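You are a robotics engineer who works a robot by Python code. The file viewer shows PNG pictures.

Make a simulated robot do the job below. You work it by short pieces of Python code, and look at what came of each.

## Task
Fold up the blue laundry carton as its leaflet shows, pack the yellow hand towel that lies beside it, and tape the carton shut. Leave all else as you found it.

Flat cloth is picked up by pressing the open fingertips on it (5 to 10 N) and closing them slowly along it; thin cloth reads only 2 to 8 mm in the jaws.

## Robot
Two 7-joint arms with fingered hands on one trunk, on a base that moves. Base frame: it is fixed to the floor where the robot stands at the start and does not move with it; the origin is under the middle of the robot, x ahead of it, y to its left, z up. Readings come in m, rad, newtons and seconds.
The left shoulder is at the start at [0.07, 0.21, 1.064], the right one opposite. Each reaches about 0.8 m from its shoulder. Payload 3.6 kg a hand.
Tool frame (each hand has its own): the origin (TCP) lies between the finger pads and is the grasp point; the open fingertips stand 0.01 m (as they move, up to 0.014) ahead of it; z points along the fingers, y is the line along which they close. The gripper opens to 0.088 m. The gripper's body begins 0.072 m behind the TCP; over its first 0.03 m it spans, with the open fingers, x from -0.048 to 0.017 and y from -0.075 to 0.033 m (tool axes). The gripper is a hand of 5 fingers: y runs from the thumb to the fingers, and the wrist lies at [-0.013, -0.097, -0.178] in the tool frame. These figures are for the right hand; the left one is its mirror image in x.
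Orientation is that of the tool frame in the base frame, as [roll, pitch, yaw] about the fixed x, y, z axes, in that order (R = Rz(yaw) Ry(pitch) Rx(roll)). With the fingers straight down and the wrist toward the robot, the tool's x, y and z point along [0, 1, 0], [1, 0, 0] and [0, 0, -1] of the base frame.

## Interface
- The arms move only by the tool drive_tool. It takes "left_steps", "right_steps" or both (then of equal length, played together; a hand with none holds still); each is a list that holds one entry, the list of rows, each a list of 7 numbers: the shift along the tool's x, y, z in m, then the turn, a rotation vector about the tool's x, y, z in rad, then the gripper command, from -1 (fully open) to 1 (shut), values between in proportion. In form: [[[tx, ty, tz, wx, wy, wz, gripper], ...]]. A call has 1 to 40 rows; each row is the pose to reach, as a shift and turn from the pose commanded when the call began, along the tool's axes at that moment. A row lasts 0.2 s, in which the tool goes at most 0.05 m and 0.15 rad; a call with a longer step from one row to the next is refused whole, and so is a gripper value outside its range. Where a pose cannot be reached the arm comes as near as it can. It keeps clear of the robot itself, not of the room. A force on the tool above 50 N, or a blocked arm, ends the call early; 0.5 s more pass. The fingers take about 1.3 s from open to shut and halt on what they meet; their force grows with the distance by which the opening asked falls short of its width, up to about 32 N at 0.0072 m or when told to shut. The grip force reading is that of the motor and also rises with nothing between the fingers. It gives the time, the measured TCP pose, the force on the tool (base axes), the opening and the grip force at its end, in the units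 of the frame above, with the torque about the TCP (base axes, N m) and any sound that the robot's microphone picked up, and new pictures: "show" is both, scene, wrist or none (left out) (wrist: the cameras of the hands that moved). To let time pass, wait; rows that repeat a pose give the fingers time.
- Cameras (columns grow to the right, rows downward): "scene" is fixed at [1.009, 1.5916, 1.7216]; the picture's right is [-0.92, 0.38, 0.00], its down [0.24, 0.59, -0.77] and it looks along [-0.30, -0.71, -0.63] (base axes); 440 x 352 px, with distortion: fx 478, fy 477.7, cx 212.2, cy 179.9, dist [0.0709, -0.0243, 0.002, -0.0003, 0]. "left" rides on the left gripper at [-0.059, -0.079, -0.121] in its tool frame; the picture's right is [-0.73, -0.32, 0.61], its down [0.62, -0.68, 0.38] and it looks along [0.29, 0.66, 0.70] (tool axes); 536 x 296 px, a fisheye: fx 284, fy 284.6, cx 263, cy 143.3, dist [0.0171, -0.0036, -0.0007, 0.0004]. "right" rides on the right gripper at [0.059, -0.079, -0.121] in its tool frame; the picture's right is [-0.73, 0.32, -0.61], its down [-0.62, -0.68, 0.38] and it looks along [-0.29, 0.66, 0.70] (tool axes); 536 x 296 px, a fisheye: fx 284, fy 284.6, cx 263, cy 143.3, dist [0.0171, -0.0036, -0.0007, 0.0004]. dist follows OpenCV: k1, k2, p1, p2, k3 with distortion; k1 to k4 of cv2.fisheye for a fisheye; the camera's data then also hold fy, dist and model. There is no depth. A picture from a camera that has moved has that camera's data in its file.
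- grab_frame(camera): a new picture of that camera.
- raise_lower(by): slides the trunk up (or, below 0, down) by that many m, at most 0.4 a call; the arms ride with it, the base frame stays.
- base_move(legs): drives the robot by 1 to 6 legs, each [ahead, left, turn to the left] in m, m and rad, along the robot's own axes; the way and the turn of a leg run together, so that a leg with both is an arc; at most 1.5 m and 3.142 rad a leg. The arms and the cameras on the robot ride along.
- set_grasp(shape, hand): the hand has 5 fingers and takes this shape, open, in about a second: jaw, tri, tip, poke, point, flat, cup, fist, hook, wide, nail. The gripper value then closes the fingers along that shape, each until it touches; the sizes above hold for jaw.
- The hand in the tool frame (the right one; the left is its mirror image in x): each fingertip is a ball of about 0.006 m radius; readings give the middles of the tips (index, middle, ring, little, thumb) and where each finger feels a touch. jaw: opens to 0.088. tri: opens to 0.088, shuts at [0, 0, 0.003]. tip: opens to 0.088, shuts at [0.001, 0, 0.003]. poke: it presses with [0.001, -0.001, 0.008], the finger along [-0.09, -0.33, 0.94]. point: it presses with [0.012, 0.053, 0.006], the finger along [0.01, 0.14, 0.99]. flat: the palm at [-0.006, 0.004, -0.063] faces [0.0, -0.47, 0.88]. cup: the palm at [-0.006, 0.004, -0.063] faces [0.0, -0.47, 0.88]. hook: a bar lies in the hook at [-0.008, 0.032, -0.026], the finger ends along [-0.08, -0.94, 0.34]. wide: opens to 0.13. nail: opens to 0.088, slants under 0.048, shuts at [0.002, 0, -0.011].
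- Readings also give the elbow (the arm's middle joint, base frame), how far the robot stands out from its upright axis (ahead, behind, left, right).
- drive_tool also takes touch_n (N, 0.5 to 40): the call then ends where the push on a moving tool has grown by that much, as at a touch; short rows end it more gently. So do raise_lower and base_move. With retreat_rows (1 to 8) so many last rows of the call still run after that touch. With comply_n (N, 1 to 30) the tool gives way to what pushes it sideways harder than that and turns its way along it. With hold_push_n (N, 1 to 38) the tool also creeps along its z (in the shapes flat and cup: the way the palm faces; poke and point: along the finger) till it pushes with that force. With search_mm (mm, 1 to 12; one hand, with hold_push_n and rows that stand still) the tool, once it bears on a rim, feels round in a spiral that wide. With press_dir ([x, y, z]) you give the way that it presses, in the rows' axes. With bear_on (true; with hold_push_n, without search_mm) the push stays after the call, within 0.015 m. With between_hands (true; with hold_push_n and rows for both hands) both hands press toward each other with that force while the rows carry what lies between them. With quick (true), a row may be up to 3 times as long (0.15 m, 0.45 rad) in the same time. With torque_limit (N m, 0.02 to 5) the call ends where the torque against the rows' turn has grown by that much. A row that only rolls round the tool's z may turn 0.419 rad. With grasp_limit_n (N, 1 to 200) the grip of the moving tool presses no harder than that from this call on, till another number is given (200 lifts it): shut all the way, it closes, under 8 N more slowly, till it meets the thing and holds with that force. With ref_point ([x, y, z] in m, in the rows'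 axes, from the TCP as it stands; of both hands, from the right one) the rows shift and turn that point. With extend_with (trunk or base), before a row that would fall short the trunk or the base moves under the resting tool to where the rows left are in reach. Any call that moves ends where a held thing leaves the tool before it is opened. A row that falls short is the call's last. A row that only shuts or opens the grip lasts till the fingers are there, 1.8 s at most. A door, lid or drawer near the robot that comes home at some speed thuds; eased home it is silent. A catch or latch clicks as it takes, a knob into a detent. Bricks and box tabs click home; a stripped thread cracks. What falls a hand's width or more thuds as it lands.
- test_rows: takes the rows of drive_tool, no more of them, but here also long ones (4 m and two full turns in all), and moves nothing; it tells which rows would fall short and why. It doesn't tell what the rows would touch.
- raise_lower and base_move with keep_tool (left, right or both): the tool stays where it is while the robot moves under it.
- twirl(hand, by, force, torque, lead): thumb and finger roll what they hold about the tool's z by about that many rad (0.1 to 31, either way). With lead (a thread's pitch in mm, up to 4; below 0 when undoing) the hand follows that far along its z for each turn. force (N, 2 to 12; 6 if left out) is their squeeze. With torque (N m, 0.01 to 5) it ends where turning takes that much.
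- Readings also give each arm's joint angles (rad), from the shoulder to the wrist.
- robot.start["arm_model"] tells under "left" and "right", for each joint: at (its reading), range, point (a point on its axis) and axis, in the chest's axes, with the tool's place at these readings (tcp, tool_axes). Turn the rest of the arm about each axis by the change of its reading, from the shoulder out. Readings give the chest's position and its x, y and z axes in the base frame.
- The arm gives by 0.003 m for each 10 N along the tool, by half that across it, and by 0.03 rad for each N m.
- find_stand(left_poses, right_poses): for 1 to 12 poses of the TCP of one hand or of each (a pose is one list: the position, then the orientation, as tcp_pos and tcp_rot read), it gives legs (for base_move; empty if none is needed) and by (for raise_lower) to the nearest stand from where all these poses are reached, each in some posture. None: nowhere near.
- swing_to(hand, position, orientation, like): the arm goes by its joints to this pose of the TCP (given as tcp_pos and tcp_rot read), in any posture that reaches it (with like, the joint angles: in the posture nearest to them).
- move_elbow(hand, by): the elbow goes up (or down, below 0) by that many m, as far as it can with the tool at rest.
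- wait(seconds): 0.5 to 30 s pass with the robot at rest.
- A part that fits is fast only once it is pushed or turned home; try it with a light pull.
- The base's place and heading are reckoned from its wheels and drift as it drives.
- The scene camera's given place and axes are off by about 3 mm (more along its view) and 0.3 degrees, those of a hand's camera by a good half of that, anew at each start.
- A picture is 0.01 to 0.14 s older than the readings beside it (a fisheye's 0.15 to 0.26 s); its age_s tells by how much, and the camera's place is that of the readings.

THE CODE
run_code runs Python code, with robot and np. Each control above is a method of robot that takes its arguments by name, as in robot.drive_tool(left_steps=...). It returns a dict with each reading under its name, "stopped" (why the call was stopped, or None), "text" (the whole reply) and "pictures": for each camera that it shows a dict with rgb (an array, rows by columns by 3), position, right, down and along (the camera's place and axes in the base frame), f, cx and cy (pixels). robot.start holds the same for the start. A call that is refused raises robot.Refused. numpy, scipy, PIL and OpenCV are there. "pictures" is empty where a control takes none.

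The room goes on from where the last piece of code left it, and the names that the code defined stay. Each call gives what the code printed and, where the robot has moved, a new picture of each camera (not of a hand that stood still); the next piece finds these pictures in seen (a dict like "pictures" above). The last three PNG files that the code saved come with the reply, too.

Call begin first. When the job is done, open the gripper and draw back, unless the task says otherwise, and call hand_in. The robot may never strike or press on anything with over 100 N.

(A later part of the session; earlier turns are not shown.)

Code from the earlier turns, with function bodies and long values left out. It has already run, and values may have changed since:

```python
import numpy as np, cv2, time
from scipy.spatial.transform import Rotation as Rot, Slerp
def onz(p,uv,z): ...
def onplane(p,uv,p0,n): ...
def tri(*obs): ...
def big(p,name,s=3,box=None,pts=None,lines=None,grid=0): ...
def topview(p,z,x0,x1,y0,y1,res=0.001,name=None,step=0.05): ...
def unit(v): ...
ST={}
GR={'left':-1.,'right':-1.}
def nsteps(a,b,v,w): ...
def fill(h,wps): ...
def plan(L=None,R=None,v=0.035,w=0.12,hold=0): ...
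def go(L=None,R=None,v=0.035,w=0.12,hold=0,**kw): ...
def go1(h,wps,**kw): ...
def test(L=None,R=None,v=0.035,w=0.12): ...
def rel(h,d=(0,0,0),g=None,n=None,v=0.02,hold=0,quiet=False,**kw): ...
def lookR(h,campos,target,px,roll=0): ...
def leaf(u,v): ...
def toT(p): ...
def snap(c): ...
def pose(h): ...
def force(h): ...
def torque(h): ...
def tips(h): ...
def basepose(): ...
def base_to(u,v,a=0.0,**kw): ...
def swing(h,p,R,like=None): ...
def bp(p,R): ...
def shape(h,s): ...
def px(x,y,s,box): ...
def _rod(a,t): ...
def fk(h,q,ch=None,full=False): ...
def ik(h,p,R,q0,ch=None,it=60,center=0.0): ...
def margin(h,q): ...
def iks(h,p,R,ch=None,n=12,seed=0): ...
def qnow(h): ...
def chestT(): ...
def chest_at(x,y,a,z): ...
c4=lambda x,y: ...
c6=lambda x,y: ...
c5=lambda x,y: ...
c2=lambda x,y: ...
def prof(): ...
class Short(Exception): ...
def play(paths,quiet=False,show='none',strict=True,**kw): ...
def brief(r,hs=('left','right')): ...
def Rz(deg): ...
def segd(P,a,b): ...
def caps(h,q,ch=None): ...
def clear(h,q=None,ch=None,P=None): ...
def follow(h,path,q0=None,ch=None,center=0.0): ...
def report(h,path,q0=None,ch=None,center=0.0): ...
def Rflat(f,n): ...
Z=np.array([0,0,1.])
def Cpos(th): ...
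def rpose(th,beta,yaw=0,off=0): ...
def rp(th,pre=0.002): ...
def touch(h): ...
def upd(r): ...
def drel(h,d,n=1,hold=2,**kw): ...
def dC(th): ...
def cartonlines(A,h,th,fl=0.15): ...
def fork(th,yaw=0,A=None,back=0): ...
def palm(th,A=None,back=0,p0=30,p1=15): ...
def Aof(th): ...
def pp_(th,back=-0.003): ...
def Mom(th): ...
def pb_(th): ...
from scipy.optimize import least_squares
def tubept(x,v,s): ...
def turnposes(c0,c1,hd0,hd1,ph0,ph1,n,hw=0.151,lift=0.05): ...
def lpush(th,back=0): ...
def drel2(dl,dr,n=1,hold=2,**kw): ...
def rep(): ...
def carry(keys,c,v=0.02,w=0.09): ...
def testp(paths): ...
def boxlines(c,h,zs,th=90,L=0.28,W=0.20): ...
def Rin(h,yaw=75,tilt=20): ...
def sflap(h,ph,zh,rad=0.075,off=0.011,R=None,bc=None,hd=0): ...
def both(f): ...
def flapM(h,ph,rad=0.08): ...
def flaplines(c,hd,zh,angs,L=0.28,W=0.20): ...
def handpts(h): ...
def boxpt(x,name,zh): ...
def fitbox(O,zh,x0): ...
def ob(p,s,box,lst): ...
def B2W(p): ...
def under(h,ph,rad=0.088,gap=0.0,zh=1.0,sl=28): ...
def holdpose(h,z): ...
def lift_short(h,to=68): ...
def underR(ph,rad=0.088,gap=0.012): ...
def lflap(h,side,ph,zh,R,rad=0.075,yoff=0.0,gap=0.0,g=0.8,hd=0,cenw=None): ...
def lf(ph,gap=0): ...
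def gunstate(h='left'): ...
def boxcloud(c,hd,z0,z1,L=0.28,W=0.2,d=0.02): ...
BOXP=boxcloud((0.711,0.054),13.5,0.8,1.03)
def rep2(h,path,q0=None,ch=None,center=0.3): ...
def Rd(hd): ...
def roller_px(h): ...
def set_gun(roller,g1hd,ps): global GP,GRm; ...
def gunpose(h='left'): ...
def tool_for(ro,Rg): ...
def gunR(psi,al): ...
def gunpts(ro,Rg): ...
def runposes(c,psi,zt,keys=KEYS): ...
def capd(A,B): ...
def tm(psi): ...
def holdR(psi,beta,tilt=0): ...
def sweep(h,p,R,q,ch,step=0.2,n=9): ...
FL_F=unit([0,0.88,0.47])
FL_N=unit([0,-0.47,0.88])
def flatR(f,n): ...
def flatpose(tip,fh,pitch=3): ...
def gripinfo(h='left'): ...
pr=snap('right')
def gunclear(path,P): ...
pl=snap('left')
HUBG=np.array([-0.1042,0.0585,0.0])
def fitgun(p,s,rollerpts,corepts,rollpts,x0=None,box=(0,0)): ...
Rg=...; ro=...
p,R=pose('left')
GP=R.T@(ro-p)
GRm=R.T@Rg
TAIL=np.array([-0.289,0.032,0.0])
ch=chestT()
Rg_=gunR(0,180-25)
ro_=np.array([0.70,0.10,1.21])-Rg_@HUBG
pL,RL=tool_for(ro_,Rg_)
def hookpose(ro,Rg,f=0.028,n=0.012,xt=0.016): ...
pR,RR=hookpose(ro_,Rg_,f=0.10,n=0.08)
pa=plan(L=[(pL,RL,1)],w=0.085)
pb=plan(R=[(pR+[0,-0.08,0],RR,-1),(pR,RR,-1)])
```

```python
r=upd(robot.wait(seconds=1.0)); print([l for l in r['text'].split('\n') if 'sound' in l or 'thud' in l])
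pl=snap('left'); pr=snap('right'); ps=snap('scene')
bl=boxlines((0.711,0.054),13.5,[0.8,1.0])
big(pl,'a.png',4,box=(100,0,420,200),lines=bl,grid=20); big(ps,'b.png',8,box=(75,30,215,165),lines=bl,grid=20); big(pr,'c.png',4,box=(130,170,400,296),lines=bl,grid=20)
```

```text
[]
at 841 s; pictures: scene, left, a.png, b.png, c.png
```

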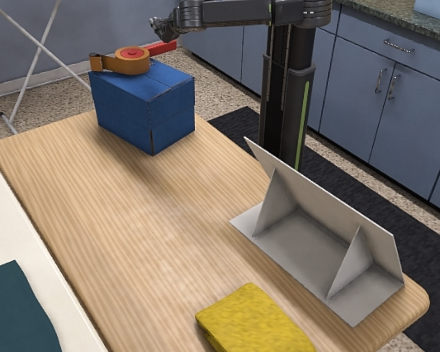

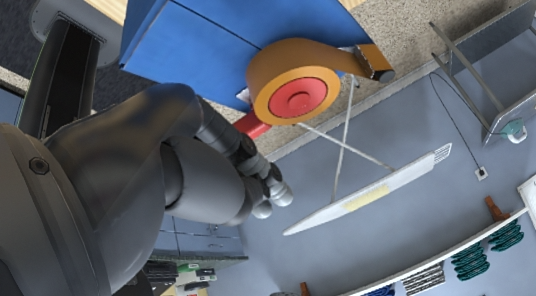

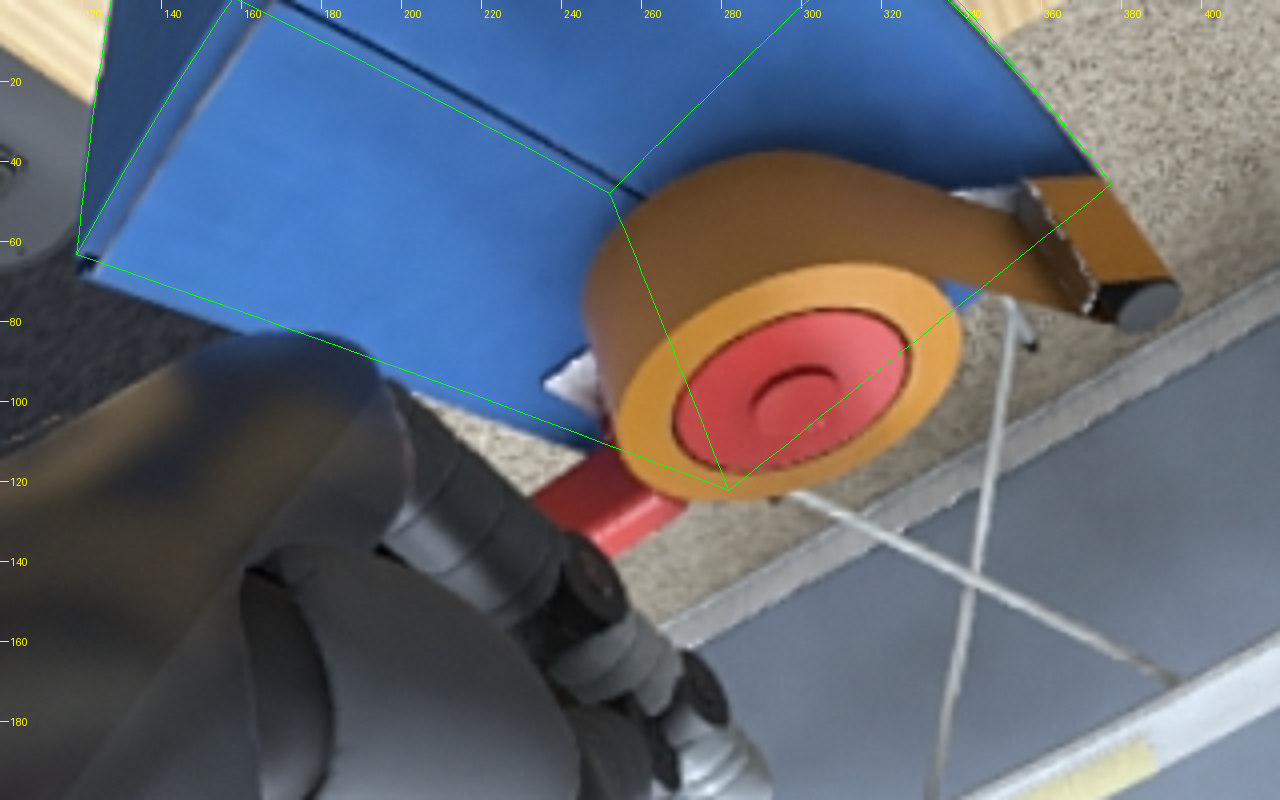

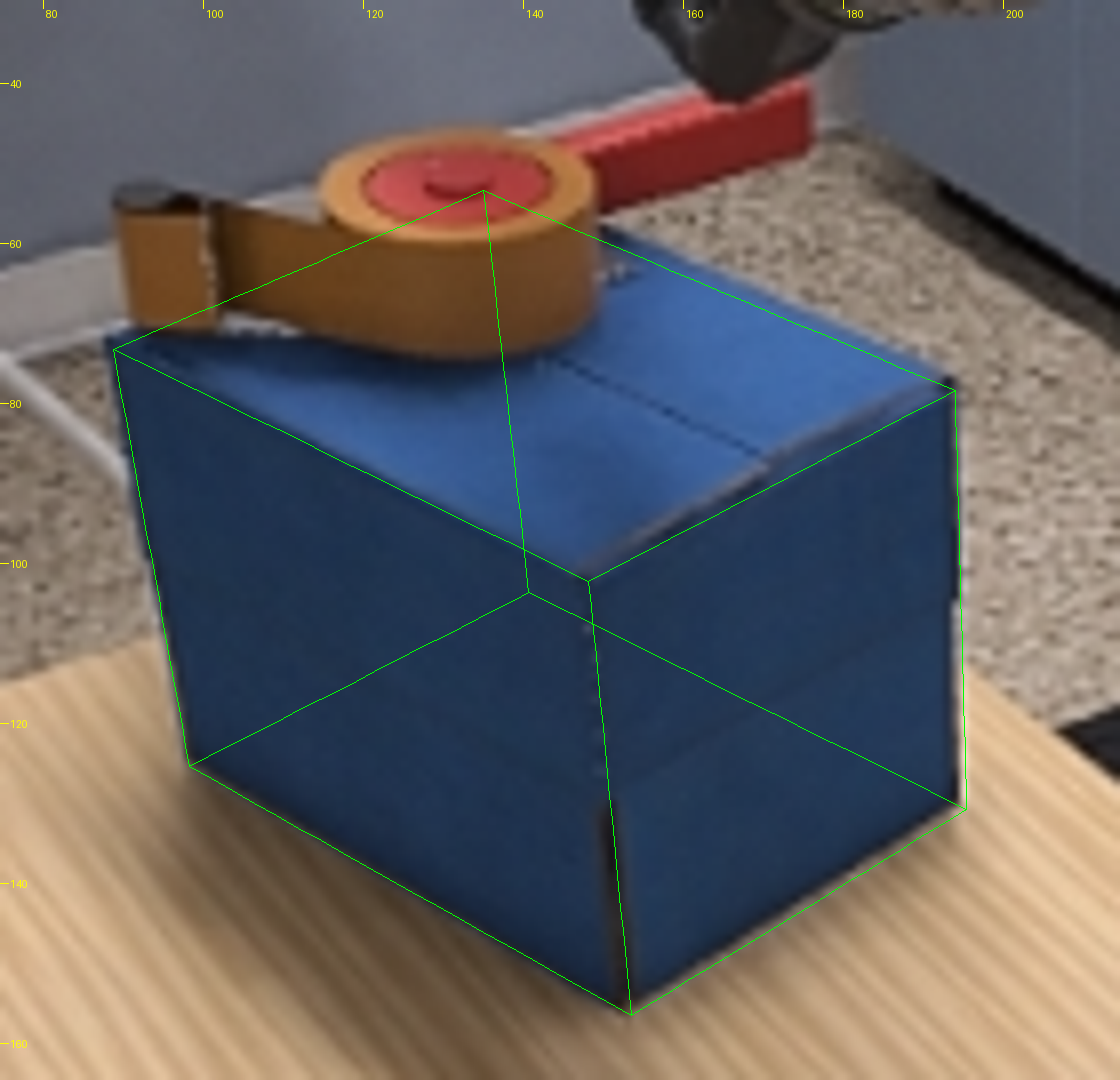

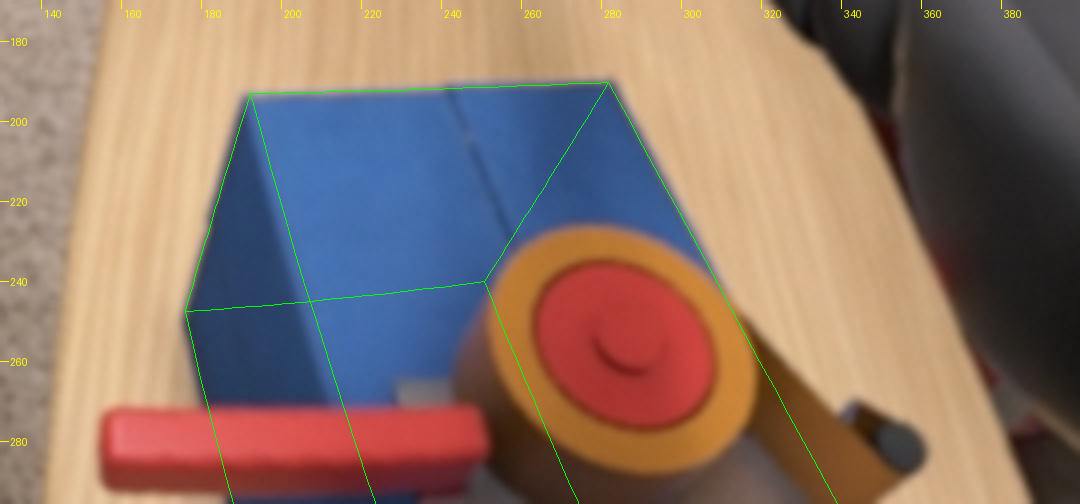

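```python
A=lambda u,v:(pl,px(u,v,4,(100,0))); B=lambda u,v:(ps,px(u,v,8,(75,30))); C=lambda u,v:(pr,px(u,v,4,(130,170)))
hub=tri(A(797,412),B(458,170),C(632,333)); print('knob',hub)
rol=tri(A(1148,306),B(142,195),C(903,450)); print('roller',rol)
tl=tri(B(803,82),C(112,437)); print('tail top',tl)
print('HF top',onz(pr,px(478,432,4,(130,170)),1.051))
topview(pr,1.05,0.48,0.88,-0.14,0.08,0.0004,'a.png'); topview(ps,1.05,0.48,0.88,-0.14,0.08,0.0004,'b.png')
```

```text
knob (array([0.7112, 0.0123, 1.068 ]), [1.4, 0.9, 0.9])
roller (array([ 0.8221, -0.0403,  1.0657]), [1.7, 1.2, 1.0])
tail top (array([ 0.5276, -0.0314,  1.0461]), [0.4, 1.0])
HF top [ 0.651  -0.0214  1.051 ]
at 841 s; pictures: a.png, b.png
```

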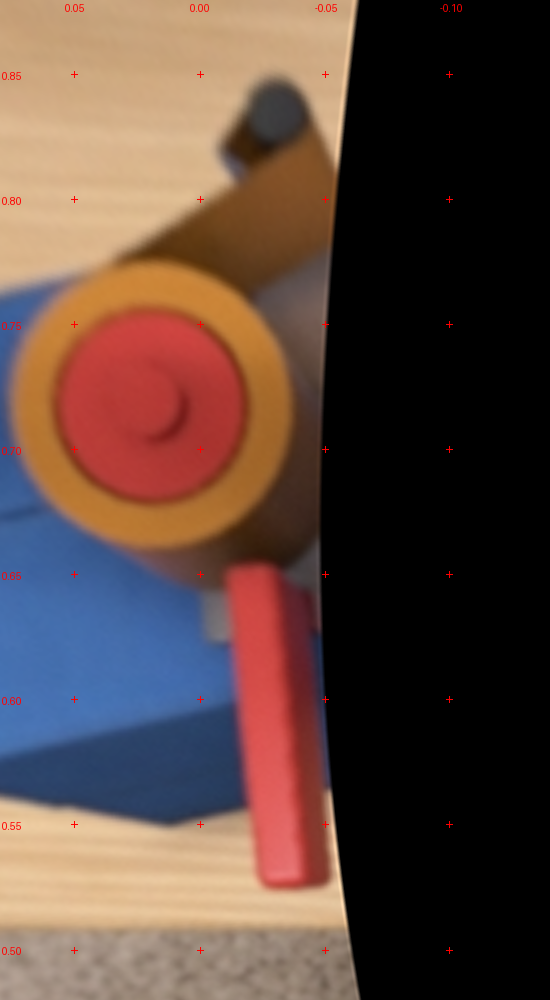

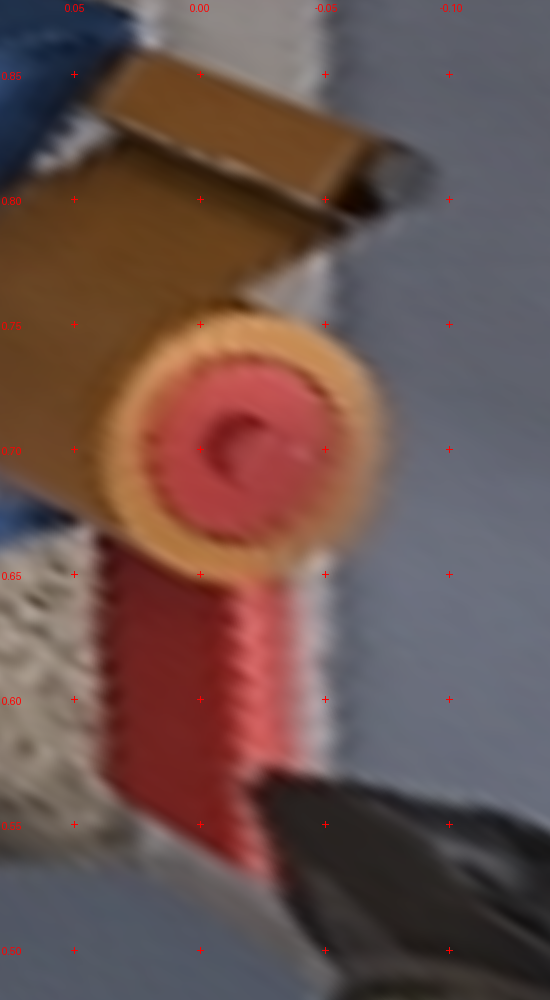

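```python
g1=unit([np.cos(np.radians(4.3)),np.sin(np.radians(4.3)),0.04]); g2=unit(np.cross(Z,g1)); RgN=np.array([g1,g2,np.cross(g1,g2)]).T
HFG=np.array([-0.161,0.032,0]); roN=np.array([0.656,-0.0205,1.036])-RgN@HFG
big(pr,'a.png',4,box=(130,170,400,296),lines=gunlines(roN,RgN)); big(pl,'b.png',4,box=(100,0,420,200),lines=gunlines(roN,RgN))
def hookL(ro,Rg,f=0.028,n=0.012,xh=0.085):
    R=flatR(-Rg[:,2],Rg[:,1]); c=np.array([xh,0.004,-0.063])+f*FL_F+n*FL_N; return ro+Rg@HFG-R@c,R
pG,RG=hookL(roN,RgN); GP=RG.T@(roN-pG); GRm=RG.T@RgN; print(pG,GP,GRm.round(2))
for bx,by,cz in [(0.16,0.06,1.36),(0.16,-0.10,1.30),(0.16,-0.10,1.38),(0.10,-0.15,1.36)]:
    ch=chest_at(bx,by,0,cz); print(bx,by,cz,[(round(margin('left',q),2),q.round(1).tolist()) for q in iks('left',pG,RG,ch,n=8)[:3]])
for psi in (75,90,103):
  for cx,cy in [(0.52,0.0),(0.52,0.1),(0.58,0.05)]:
    ch=chest_at(0,0,0,1.27); P=runposes((cx,cy),psi,1.003)
    oo=[follow('left',P,q0,ch,0.5) for q0 in iks('left',*P[0],ch=ch,n=4)[:2]]
    for o in oo[:2]: print(psi,cx,cy,[float(round(margin('left',x[0]),2) if x[1]<0.002 else -round(x[1],2)) for x in o],o[0][0].round(1),o[-2][0].round(1))
```

```text
Traceback (most recent call last):
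  File "code133", line 3, in <module>
    big(pr,'a.png',4,box=(130,170,400,296),lines=gunlines(roN,RgN)); big(pl,'b.png',4,box=(100,0,420,200),lines=gunlines(roN,RgN))
                                                 ^^^^^^^^
NameError: name 'gunlines' is not defined
at 841 s; pictures: none, as the robot has not moved
```

```python
def gunlines(ro,Rg):
    L=[]
    for y in(0.022,0.042):
        for z in(-0.0155,0.0155): L.append((ro+Rg@[-0.161,y,z],ro+Rg@[-0.289,y,z]))
    c=[[-0.289,0.022,-0.0155],[-0.289,0.042,-0.0155],[-0.289,0.042,0.0155],[-0.289,0.022,0.0155]]
    L+=[(ro+Rg@c[i],ro+Rg@c[(i+1)%4]) for i in range(4)]
    for cc,r in((HUBG,0.052),(np.zeros(3),0.012)):
        for z in(-0.025,0.0255):
            P=[ro+Rg@(cc+[r*np.cos(a),r*np.sin(a),z]) for a in np.linspace(0,2*np.pi,17)]; L+=list(zip(P[:-1],P[1:]))
    return L
big(pr,'a.png',4,box=(130,170,400,296),lines=gunlines(roN,RgN)); big(pl,'b.png',4,box=(100,0,420,200),lines=gunlines(roN,RgN))
def hookL(ro,Rg,f=0.028,n=0.012,xh=0.085):
    R=flatR(-Rg[:,2],Rg[:,1]); c=np.array([xh,0.004,-0.063])+f*FL_F+n*FL_N; return ro+Rg@HFG-R@c,R
pG,RG=hookL(roN,RgN); GP=RG.T@(roN-pG); GRm=RG.T@RgN; print(pG,GP,GRm.round(2))
for bx,by,cz in [(0.16,0.06,1.36),(0.16,-0.10,1.30),(0.16,-0.10,1.38),(0.10,-0.15,1.36)]:
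    ch=chest_at(bx,by,0,cz); print(bx,by,cz,[(round(margin('left',q),2),q.round(1).tolist()) for q in iks('left',pG,RG,ch,n=8)[:3]])
for psi in (75,90,103):
  for cx,cy in [(0.52,0.0),(0.52,0.1),(0.58,0.05)]:
    ch=chest_at(0,0,0,1.27); P=runposes((cx,cy),psi,1.003)
    oo=[follow('left',P,q0,ch,0.5) for q0 in iks('left',*P[0],ch=ch,n=4)[:2]]
    for o in oo[:2]: print(psi,cx,cy,[float(round(margin('left',x[0]),2) if x[1]<0.002 else -round(x[1],2)) for x in o],o[0][0].round(1),o[-2][0].round(1))
```

```text
[0.5678 0.0185 1.0344] [ 0.246   0.0381 -0.0675] [[ 1.   -0.    0.  ]
 [ 0.   -0.47 -0.88]
 [ 0.    0.88 -0.47]]
0.16 0.06 1.36 [(0.03, [1.6, -0.4, -2.3, 1.2, 1.9, -1.4, -0.1])]
0.16 -0.1 1.3 [(0.12, [1.9, 0.1, -2.3, 1.8, 1.8, -1.3, -0.0])]
0.16 -0.1 1.38 [(0.12, [1.7, 0.1, -2.3, 1.7, 1.6, -1.3, 0.0])]
0.1 -0.15 1.36 [(0.09, [1.7, 0.2, -2.3, 1.6, 1.6, -1.3, -0.2])]
75 0.52 0.0 [0.16, 0.17, 0.23, 0.25, 0.29, 0.31, 0.77, 0.71, 0.59, 0.62] [ 1.9 -0.2 -2.1  1.9 -0.1 -1.2 -2.5] [ 0.9  1.1 -1.4  1.5 -2.  -0.8 -0.5]
75 0.52 0.0 [0.08, 0.04, -0.01, -0.01, -0.02, 0.31, 0.54, 0.36, 0.35, 0.62] [ 0.7 -0.1 -1.2  1.9  2.8  1.  -0.7] [ 0.9  1.1 -1.4  1.5  1.2  0.8  2.7]
75 0.52 0.1 [0.14, 0.18, 0.23, 0.25, 0.2, 0.32, 0.66, 0.54, 0.42, 0.68] [ 1.9  0.2 -2.1  2.2 -0.2 -1.3 -2.6] [ 1.   1.2 -1.5  1.2 -2.1 -1.  -0.1]
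75 0.58 0.05 [0.34, 0.36, 0.41, 0.44, 0.45, 0.54, 0.72, 0.6, 0.48, 0.81] [ 1.8  0.  -2.1  1.8 -0.2 -1.1 -2.5] [ 1.1  1.  -1.6  1.  -2.1 -0.9 -0.2]
90 0.52 0.0 [0.11, 0.17, 0.11, 0.14, 0.09, 0.11, 0.36, 0.46, 0.59, 0.28] [ 0.7 -0.3 -1.1  1.6  2.5  1.  -0.7] [ 0.   1.2 -0.6  1.9  1.5  0.7  2.1]
90 0.52 0.0 [0.1, 0.08, 0.16, 0.15, 0.11, 0.2, 0.36, 0.46, 0.54, 0.28] [ 1.8 -0.3 -2.1  1.6  0.1 -1.3 -2.6] [ 0.3  1.3 -0.9  1.9 -1.6 -0.9 -1.1]
90 0.52 0.1 [0.27, 0.3, 0.28, 0.3, 0.3, 0.15, 0.57, 0.65, 0.57, 0.44] [ 0.5 -0.1 -0.8  1.9 -0.5 -0.9  2.1] [ 0.1  0.2  0.7  1.7  1.9 -0.8  1.1]
90 0.52 0.1 [0.18, 0.14, 0.04, -0.0, -0.01, 0.15, 0.57, 0.52, 0.46, 0.44] [ 0.6 -0.  -0.9  1.9  2.7  1.  -0.9] [ 0.3  1.4 -1.   1.7  1.4  1.   2.5]
90 0.58 0.05 [0.25, 0.24, 0.3, 0.3, 0.29, 0.39, 0.66, 0.69, 0.61, 0.56] [ 1.8 -0.1 -2.1  1.6  0.  -1.2 -2.6] [ 0.6  1.2 -1.1  1.6 -1.7 -0.8 -0.8]
90 0.58 0.05 [0.19, 0.15, 0.05, 0.03, -0.01, 0.17, 0.66, 0.71, 0.64, 0.56] [ 0.8 -0.1 -1.   1.6  2.7  0.9 -0.7] [ 0.5  1.2 -0.9  1.6  1.4  0.8  2.4]
103 0.52 0.0 [0.03, 0.04, 0.07, 0.09, 0.04, 0.03, 0.07, 0.16, 0.3, 0.05] [ 1.8 -0.4 -2.1  1.3  0.2 -1.3 -2.7] [-0.4  1.2 -0.3  2.2 -1.5 -1.  -1.5]
103 0.52 0.0 [0.03, 0.05, 0.03, 0.04, 0.13, 0.17, 0.07, 0.16, 0.3, 0.05] [ 0.8 -0.4 -1.1  1.3  2.4  1.1 -0.5] [-0.5  0.6  0.1  2.2  1.4  0.4  1.7]
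103 0.52 0.1 [0.21, 0.25, 0.19, 0.21, 0.16, 0.07, 0.25, 0.27, 0.16, 0.17] [ 0.6 -0.2 -0.9  1.7  2.5  1.  -0.8] [ 0.4  1.6 -1.3  2.   1.7  1.3  2.1]
103 0.52 0.1 [0.18, 0.21, 0.19, 0.21, 0.28, 0.07, 0.25, 0.36, 0.46, 0.17] [ 0.6 -0.2 -0.8  1.7 -0.7 -1.   2.3] [-0.2  0.1  0.7  2.   1.9 -0.6  1.1]
103 0.58 0.05 [0.18, 0.19, 0.23, 0.22, 0.15, 0.16, 0.32, 0.39, 0.43, 0.28] [ 1.7 -0.2 -2.1  1.3  0.2 -1.2 -2.7] [ 0.1  1.3 -0.7  2.  -1.4 -1.  -1.3]
103 0.58 0.05 [0.11, 0.16, 0.12, 0.15, 0.19, 0.11, 0.32, 0.41, 0.54, 0.28] [ 0.8 -0.3 -0.9  1.3  2.4  0.9 -0.6] [-0.3  0.8  0.   2.   1.4  0.4  1.8]
at 841 s; pictures: a.png, b.png
```

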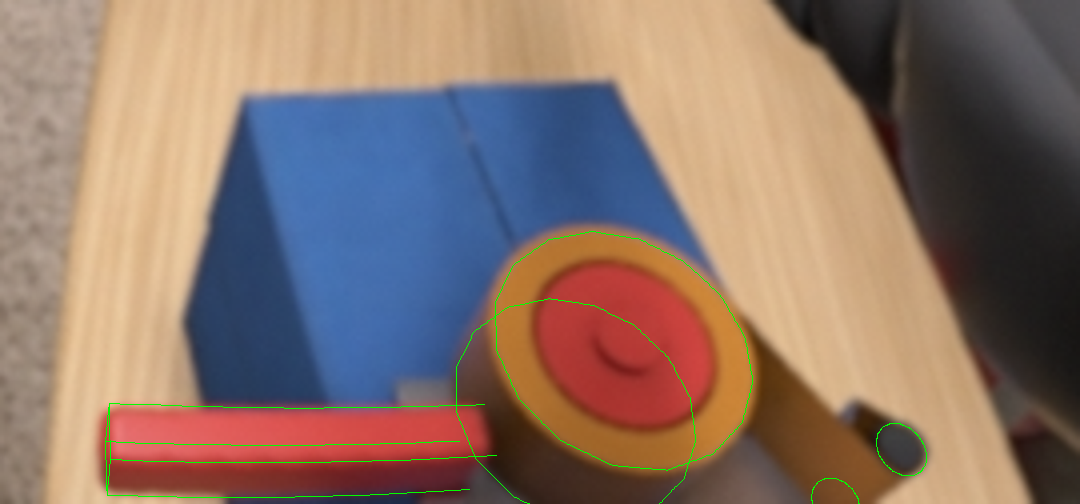

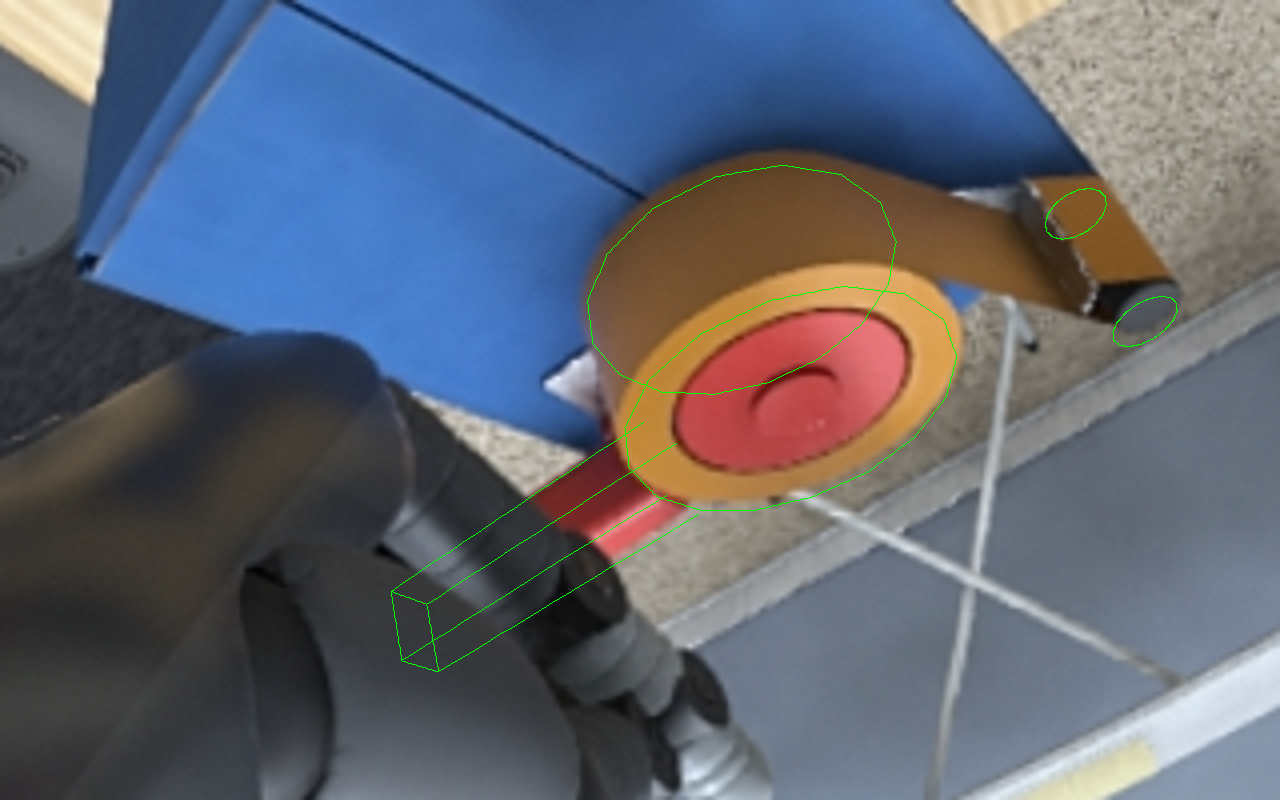

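```python
def turnpath(p0,R0,p1,R1,n,long=False):
    rv=Rot.from_matrix(R1@R0.T).as_rotvec(); a=np.linalg.norm(rv); ax=rv/a
    if long: a-=2*np.pi
    return [(p0+(p1-p0)*u,Rot.from_rotvec(ax*a*u).as_matrix()@R0,1) for u in np.linspace(0,1,n+1)[1:]]
pU,RU=tool_for([0.72,0.0,1.09],gunR(90,92))
for lg in (False,True): print(lg,(turnpath(pG,RG,pU,RU,2,lg)[0][1]@GRm)[:,0].round(2))
for bx,by,a,cz in [(0.16,-0.16,0,1.36),(0.16,-0.24,0,1.36),(0.16,-0.24,0,1.44),(0.12,-0.24,0,1.40),(0.2,-0.24,0,1.40),(0.16,-0.2,0.3,1.38)]:
    ch=chest_at(bx,by,a,cz)
    for q in iks('left',pG,RG,ch,n=8)[:2]:
        s=''
        for lg in (False,True):
            o=follow('left',turnpath(pG+[0,0,0.05],RG,pU,RU,16,lg),q,ch,0.5); s+=' | err %.3f m %.2f %s'%(max(x[1] for x in o),min(margin('left',x[0]) for x in o),o[-1][0].round(1))
        print(bx,by,a,cz,round(margin('left',q),2),q.round(1),s)
```

```text
False [ 0.47  0.75 -0.47]
True [ 0.53 -0.69 -0.49]
0.16 -0.16 0 1.36 0.12 [ 1.8  0.3 -2.3  1.8  1.5 -1.3  0. ]  | err 0.000 m 0.13 [ 0.5  0.3 -0.3  2.2  0.3 -0.9  1.8] | err 0.069 m 0.03 [ 2.   0.9 -2.2  2.2 -0.3 -0.9 -2.7]
0.16 -0.24 0 1.36 0.09 [ 1.7  0.6 -2.3  1.9  1.4 -1.3 -0.1]  | err 0.000 m 0.09 [ 0.4  0.5 -0.1  2.2  0.6 -0.8  1.7] | err 0.114 m 0.03 [ 1.9  1.2 -2.1  2.2 -0.4 -0.6 -2.7]
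0.16 -0.24 0 1.44 0.1 [ 1.5  0.6 -2.2  1.8  1.2 -1.3 -0.1]  | err 0.000 m 0.12 [ 0.2  0.5 -0.1  2.1  0.7 -0.6  1.5] | err 0.155 m 0.03 [ 1.5  1.2 -1.9  2.1 -0.7 -0.6 -2.6]
0.12 -0.24 0 1.4 0.1 [ 1.6  0.5 -2.2  1.7  1.3 -1.3 -0.2]  | err 0.000 m 0.11 [ 0.4  0.5 -0.2  2.   0.7 -0.7  1.5] | err 0.144 m 0.03 [ 1.7  1.1 -2.   2.  -0.6 -0.6 -2.6]
0.2 -0.24 0 1.4 0.08 [ 1.6  0.6 -2.3  2.   1.2 -1.3  0. ]  | err 0.000 m 0.10 [ 0.2  0.5 -0.   2.3  0.6 -0.8  1.6] | err 0.130 m 0.03 [ 1.7  1.3 -2.   2.3 -0.5 -0.7 -2.8]
0.16 -0.2 0.3 1.38 0.11 [ 1.6  0.  -2.3  1.6  1.5 -1.3 -0.2]  | err 0.000 m 0.14 [ 0.6  0.2 -0.6  1.9  0.5 -0.7  1.7] | err 0.042 m 0.03 [ 1.9  0.5 -2.1  1.9 -0.5 -0.7 -2.5]
at 841 s; pictures: none, as the robot has not moved
```

```python
upd(robot.raise_lower(by=0.10)); GR['left']=1.
shape('left','flat')
go(R=[([0.56,-0.26,1.30],None,None)])
base_to(0.16,-0.14,0); print(chestT()[0])
pA,_=hookL(roN,RgN,n=0.035); 
W=[(pA+[0,0,0.16],RG,-1),(pA,RG,-1)]
pa=plan(L=W); rep2('left',pa['left']); testp(pa)
```

```text
t=846.6
  R p=[ 0.5592 -0.2607  1.2988] y=[0.38 0.88 0.28] z=[-0.24  0.39 -0.89] F=[-0.2  0.2 -0.1] w=0.0804 gf=0.1 q=[ 2.1  1.6 -2.   1.8  2.6 -1.4 -0.9]
t=849.1
  L p=[ 0.7055 -0.0498  1.3062] y=[-0.16 -0.15 -0.97] z=[ 0.08 -0.99  0.14] F=[-0.5 -0.1 -0.1] w=0.0001 gf=0.1 q=[ 1.8  1.  -1.8  1.7 -0.4  0.9 -1.1]
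  R p=[ 0.5623 -0.4574  1.2982] y=[0.38 0.88 0.28] z=[-0.24  0.39 -0.89] F=[ 0.  -0.3  0.4] w=0.0804 gf=0.2 q=[ 2.1  1.6 -2.   1.8  2.6 -1.4 -0.9]
base [ 0.1642 -0.1377 -0.002 ]
[ 0.2112 -0.1323  1.3799]
left err 0.024 0.113 marg 0.03 leaf 0.411 box -0.008 qend [ 1.88 -0.03 -2.54  1.67 -1.21  1.05  2.97]
31 rows: left hand would fall short: row 29, 30, 31 (row 29: joint 3, 7 at its end (1 is at the shoulder); short by 0.012 m and 0.0 rad; another posture of the arm reaches the last pose; with extend_with the robot looks for a place from which the rows are in reach)
left fingertips at the last pose, as now bent (base frame): [[0.565, 0.07, 0.973], [0.584, 0.071, 0.964], [0.601, 0.077, 0.973], [0.62, 0.081, 0.995], [0.542, 0.056, 1.009]]
at 849 s; pictures: scene, right, left
```

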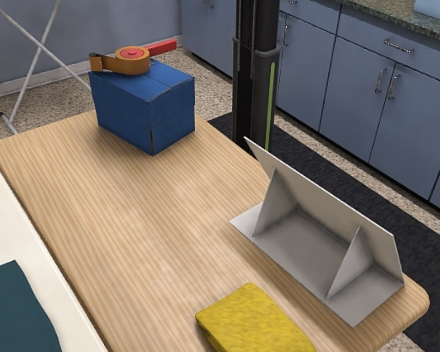

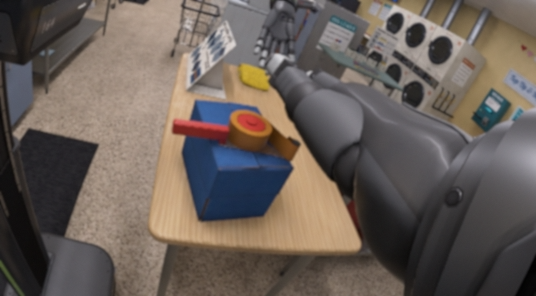

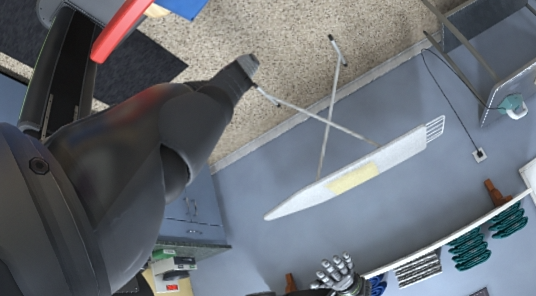

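```python
q,e,a=ik('left',pA+[0,0,0.19],RG,np.array([1.8,0.3,-2.3,1.8,1.5,-1.3,0.]),None,60,0.5); print(q.round(2),e,a)
swing('left',pA+[0,0,0.19],RG,like=q)
W=[(pA,RG,-1)]; pa=plan(L=W); testp(pa)
pl=snap('left'); pr=snap('right'); big(pl,'a.png',2,lines=gunlines(roN,RgN)); big(pr,'b.png',4,box=(130,0,400,240),lines=gunlines(roN,RgN))
```

```text
[ 2.29  0.19 -2.26  1.98  2.03 -1.34 -0.1 ] 5.591309158679974e-06 1.822594645791659e-05
t=852.1
  L p=[ 0.5701 -0.0052  1.2258] y=[ 0.07 -0.47 -0.88] z=[-0.05  0.88 -0.47] F=[-0.5  0.5  0.1] w=0.0001 gf=0.1 q=[ 2.3  0.2 -2.3  2.   2.  -1.3 -0.1]
6 rows: every row is in reach
at 852 s; pictures: scene, left, a.png, b.png
```

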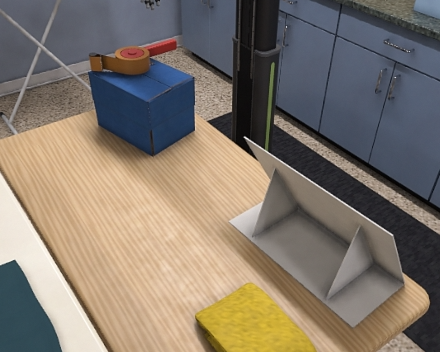

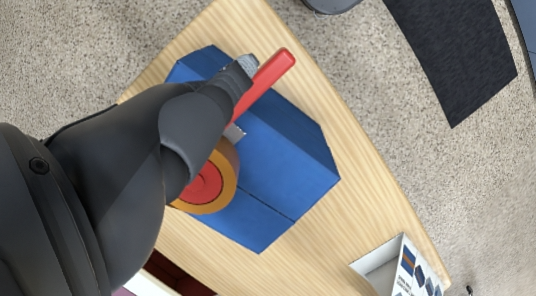

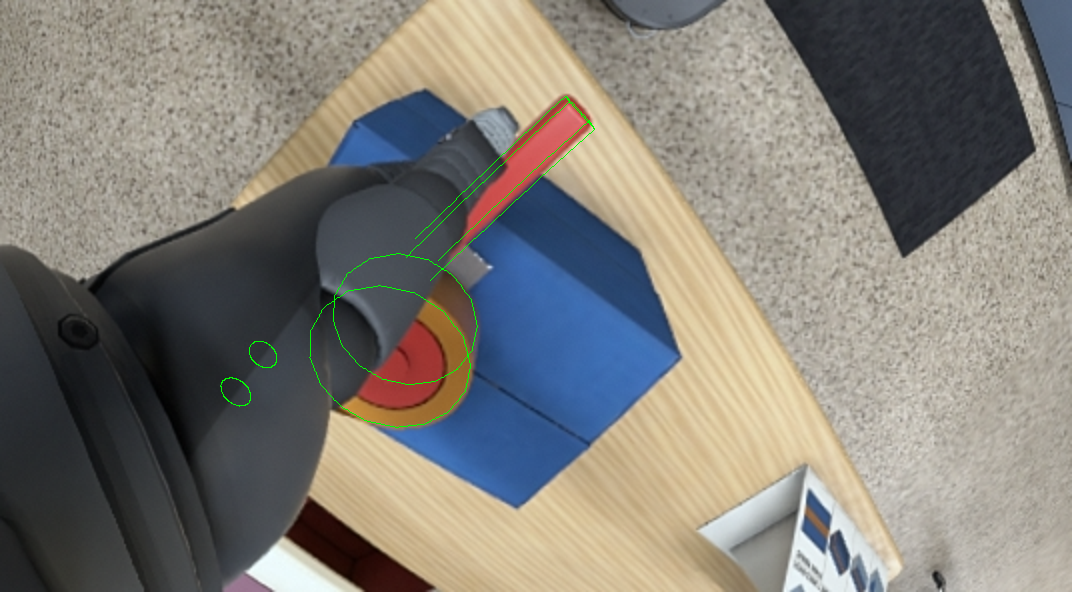

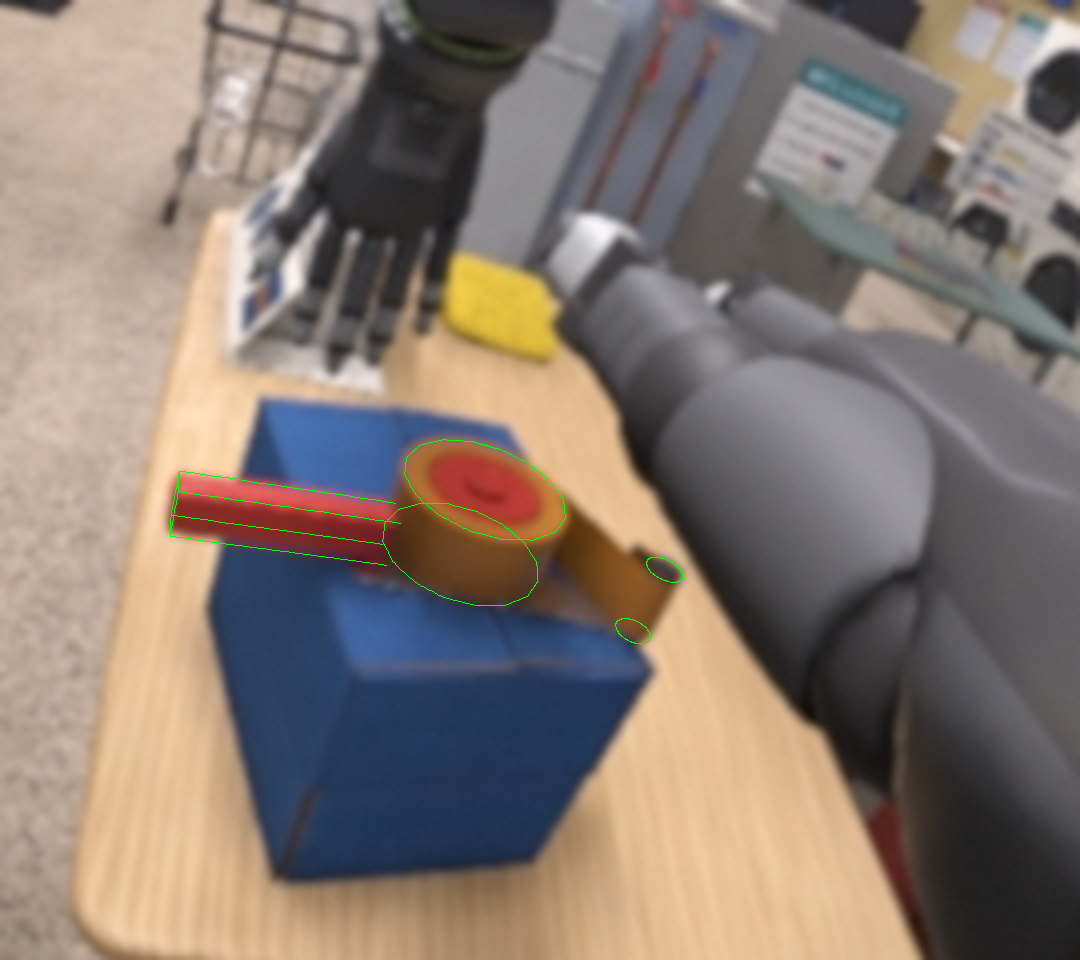

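```python
go(L=[(pA+[0,0,0.09],RG,-1)],v=0.025)
go(L=[(pA,RG,-1)],v=0.012,touch_n=3)
pl=snap('left'); ps=snap('scene'); big(pl,'a.png',2,lines=gunlines(roN,RgN)); big(ps,'b.png',8,box=(80,0,215,110),lines=gunlines(roN,RgN))
```

```text
t=854.3
  L p=[ 0.5678 -0.0027  1.1229] y=[ 0.07 -0.47 -0.88] z=[-0.05  0.88 -0.47] F=[0.1 0.2 0. ] w=0.0001 gf=0.0 q=[ 2.1  0.1 -2.4  2.   1.8 -1.2  0. ]
t=858.4
  L p=[ 0.5736 -0.0045  1.0463] y=[ 0.07 -0.47 -0.88] z=[-0.05  0.88 -0.47] F=[ 0.2 -0.3  0.1] w=0.0001 gf=0.1 q=[ 1.8  0.1 -2.4  1.8  1.6 -1.2  0.1]
  stopped in row 8 (left hand): the force on the tool changed by as much as was asked; the commanded pose now lies on the row's line, as far along as the tool got
at 858 s; pictures: scene, left, a.png, b.png
```

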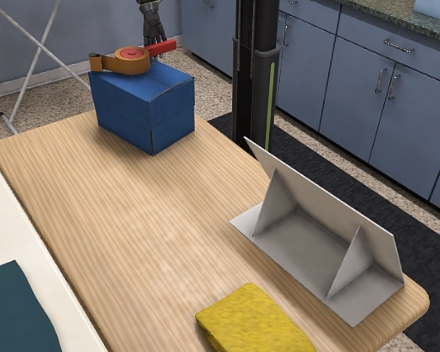

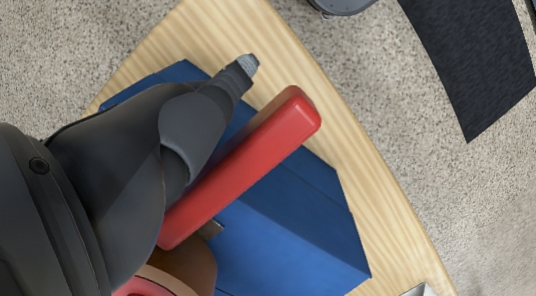

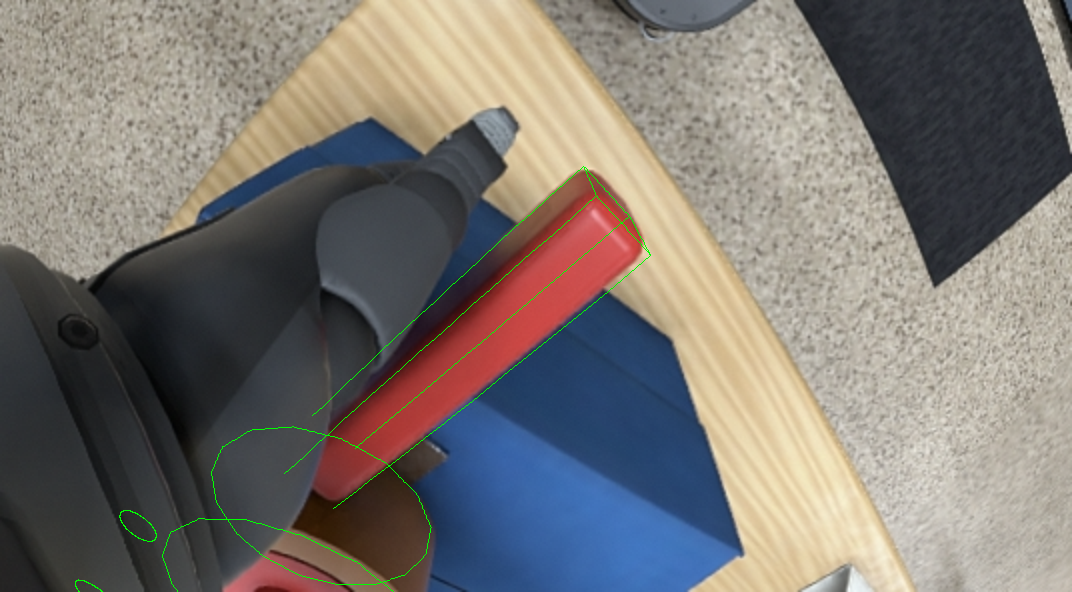

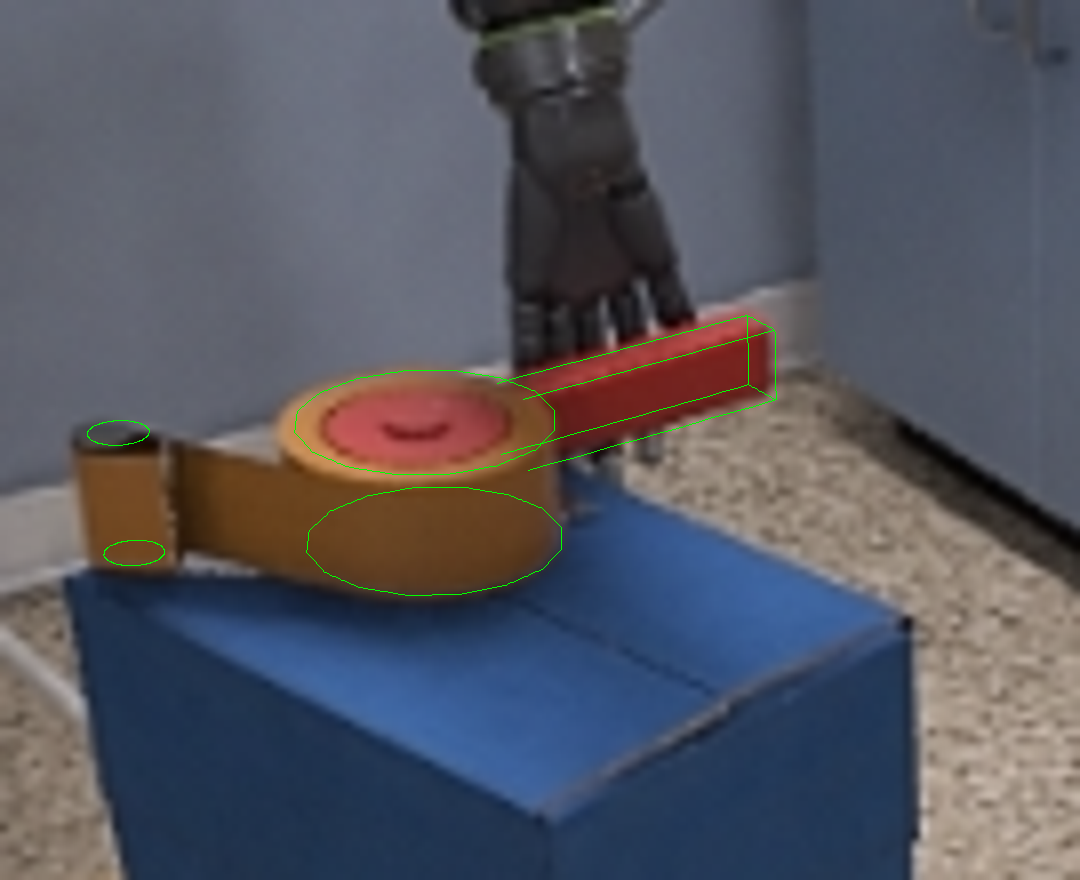

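```python
print(tips('left'))
pA,_=hookL(roN,RgN,n=0.035,xh=0.090)
go(L=[(pA+[0,0,0.012],RG,-1)],v=0.006,quiet=True)
go(L=[(pA,RG,-1)],v=0.004,hold=2); print(touch('left'))
pB,_=hookL(roN,RgN,n=0.019,xh=0.090)
go(L=[(pB,RG,-1)],v=0.003,hold=2); print(touch('left'))
pl=snap('left'); ps=snap('scene'); big(pl,'a.png',2,lines=gunlines(roN,RgN)); big(ps,'b.png',8,box=(80,0,215,110),lines=gunlines(roN,RgN))
```

```text
[[ 0.5701 -0.057   0.985 ]
 [ 0.59   -0.0608  0.9766]
 [ 0.6069 -0.0584  0.985 ]
 [ 0.6252 -0.0578  1.0064]
 [ 0.5455 -0.0646  1.0207]]
t=861.0
  L p=[ 0.5636 -0.0051  1.0317] y=[ 0.07 -0.47 -0.88] z=[-0.05  0.88 -0.48] F=[ 0.2  0.1 -0.2] w=0.0001 gf=0.0 q=[ 1.7  0.2 -2.3  1.8  1.5 -1.3  0.1]
  left_mean force: [0.24, -0.15, -0.02]
  right_mean force: [-0.31, 0.15, -0.07]
[]
t=862.7
  L p=[0.5646 0.0103 1.0356] y=[ 0.07 -0.47 -0.88] z=[-0.05  0.88 -0.48] F=[ 0.2 -0.1 -0.6] w=0.0001 gf=0.1 q=[ 1.8  0.2 -2.3  1.9  1.5 -1.2  0.1]
  left_mean force: [-0.02, 0.08, 0.24]
  right_mean force: [-0.24, 0.21, -0.35]
[]
at 863 s; pictures: scene, left, a.png, b.png
```

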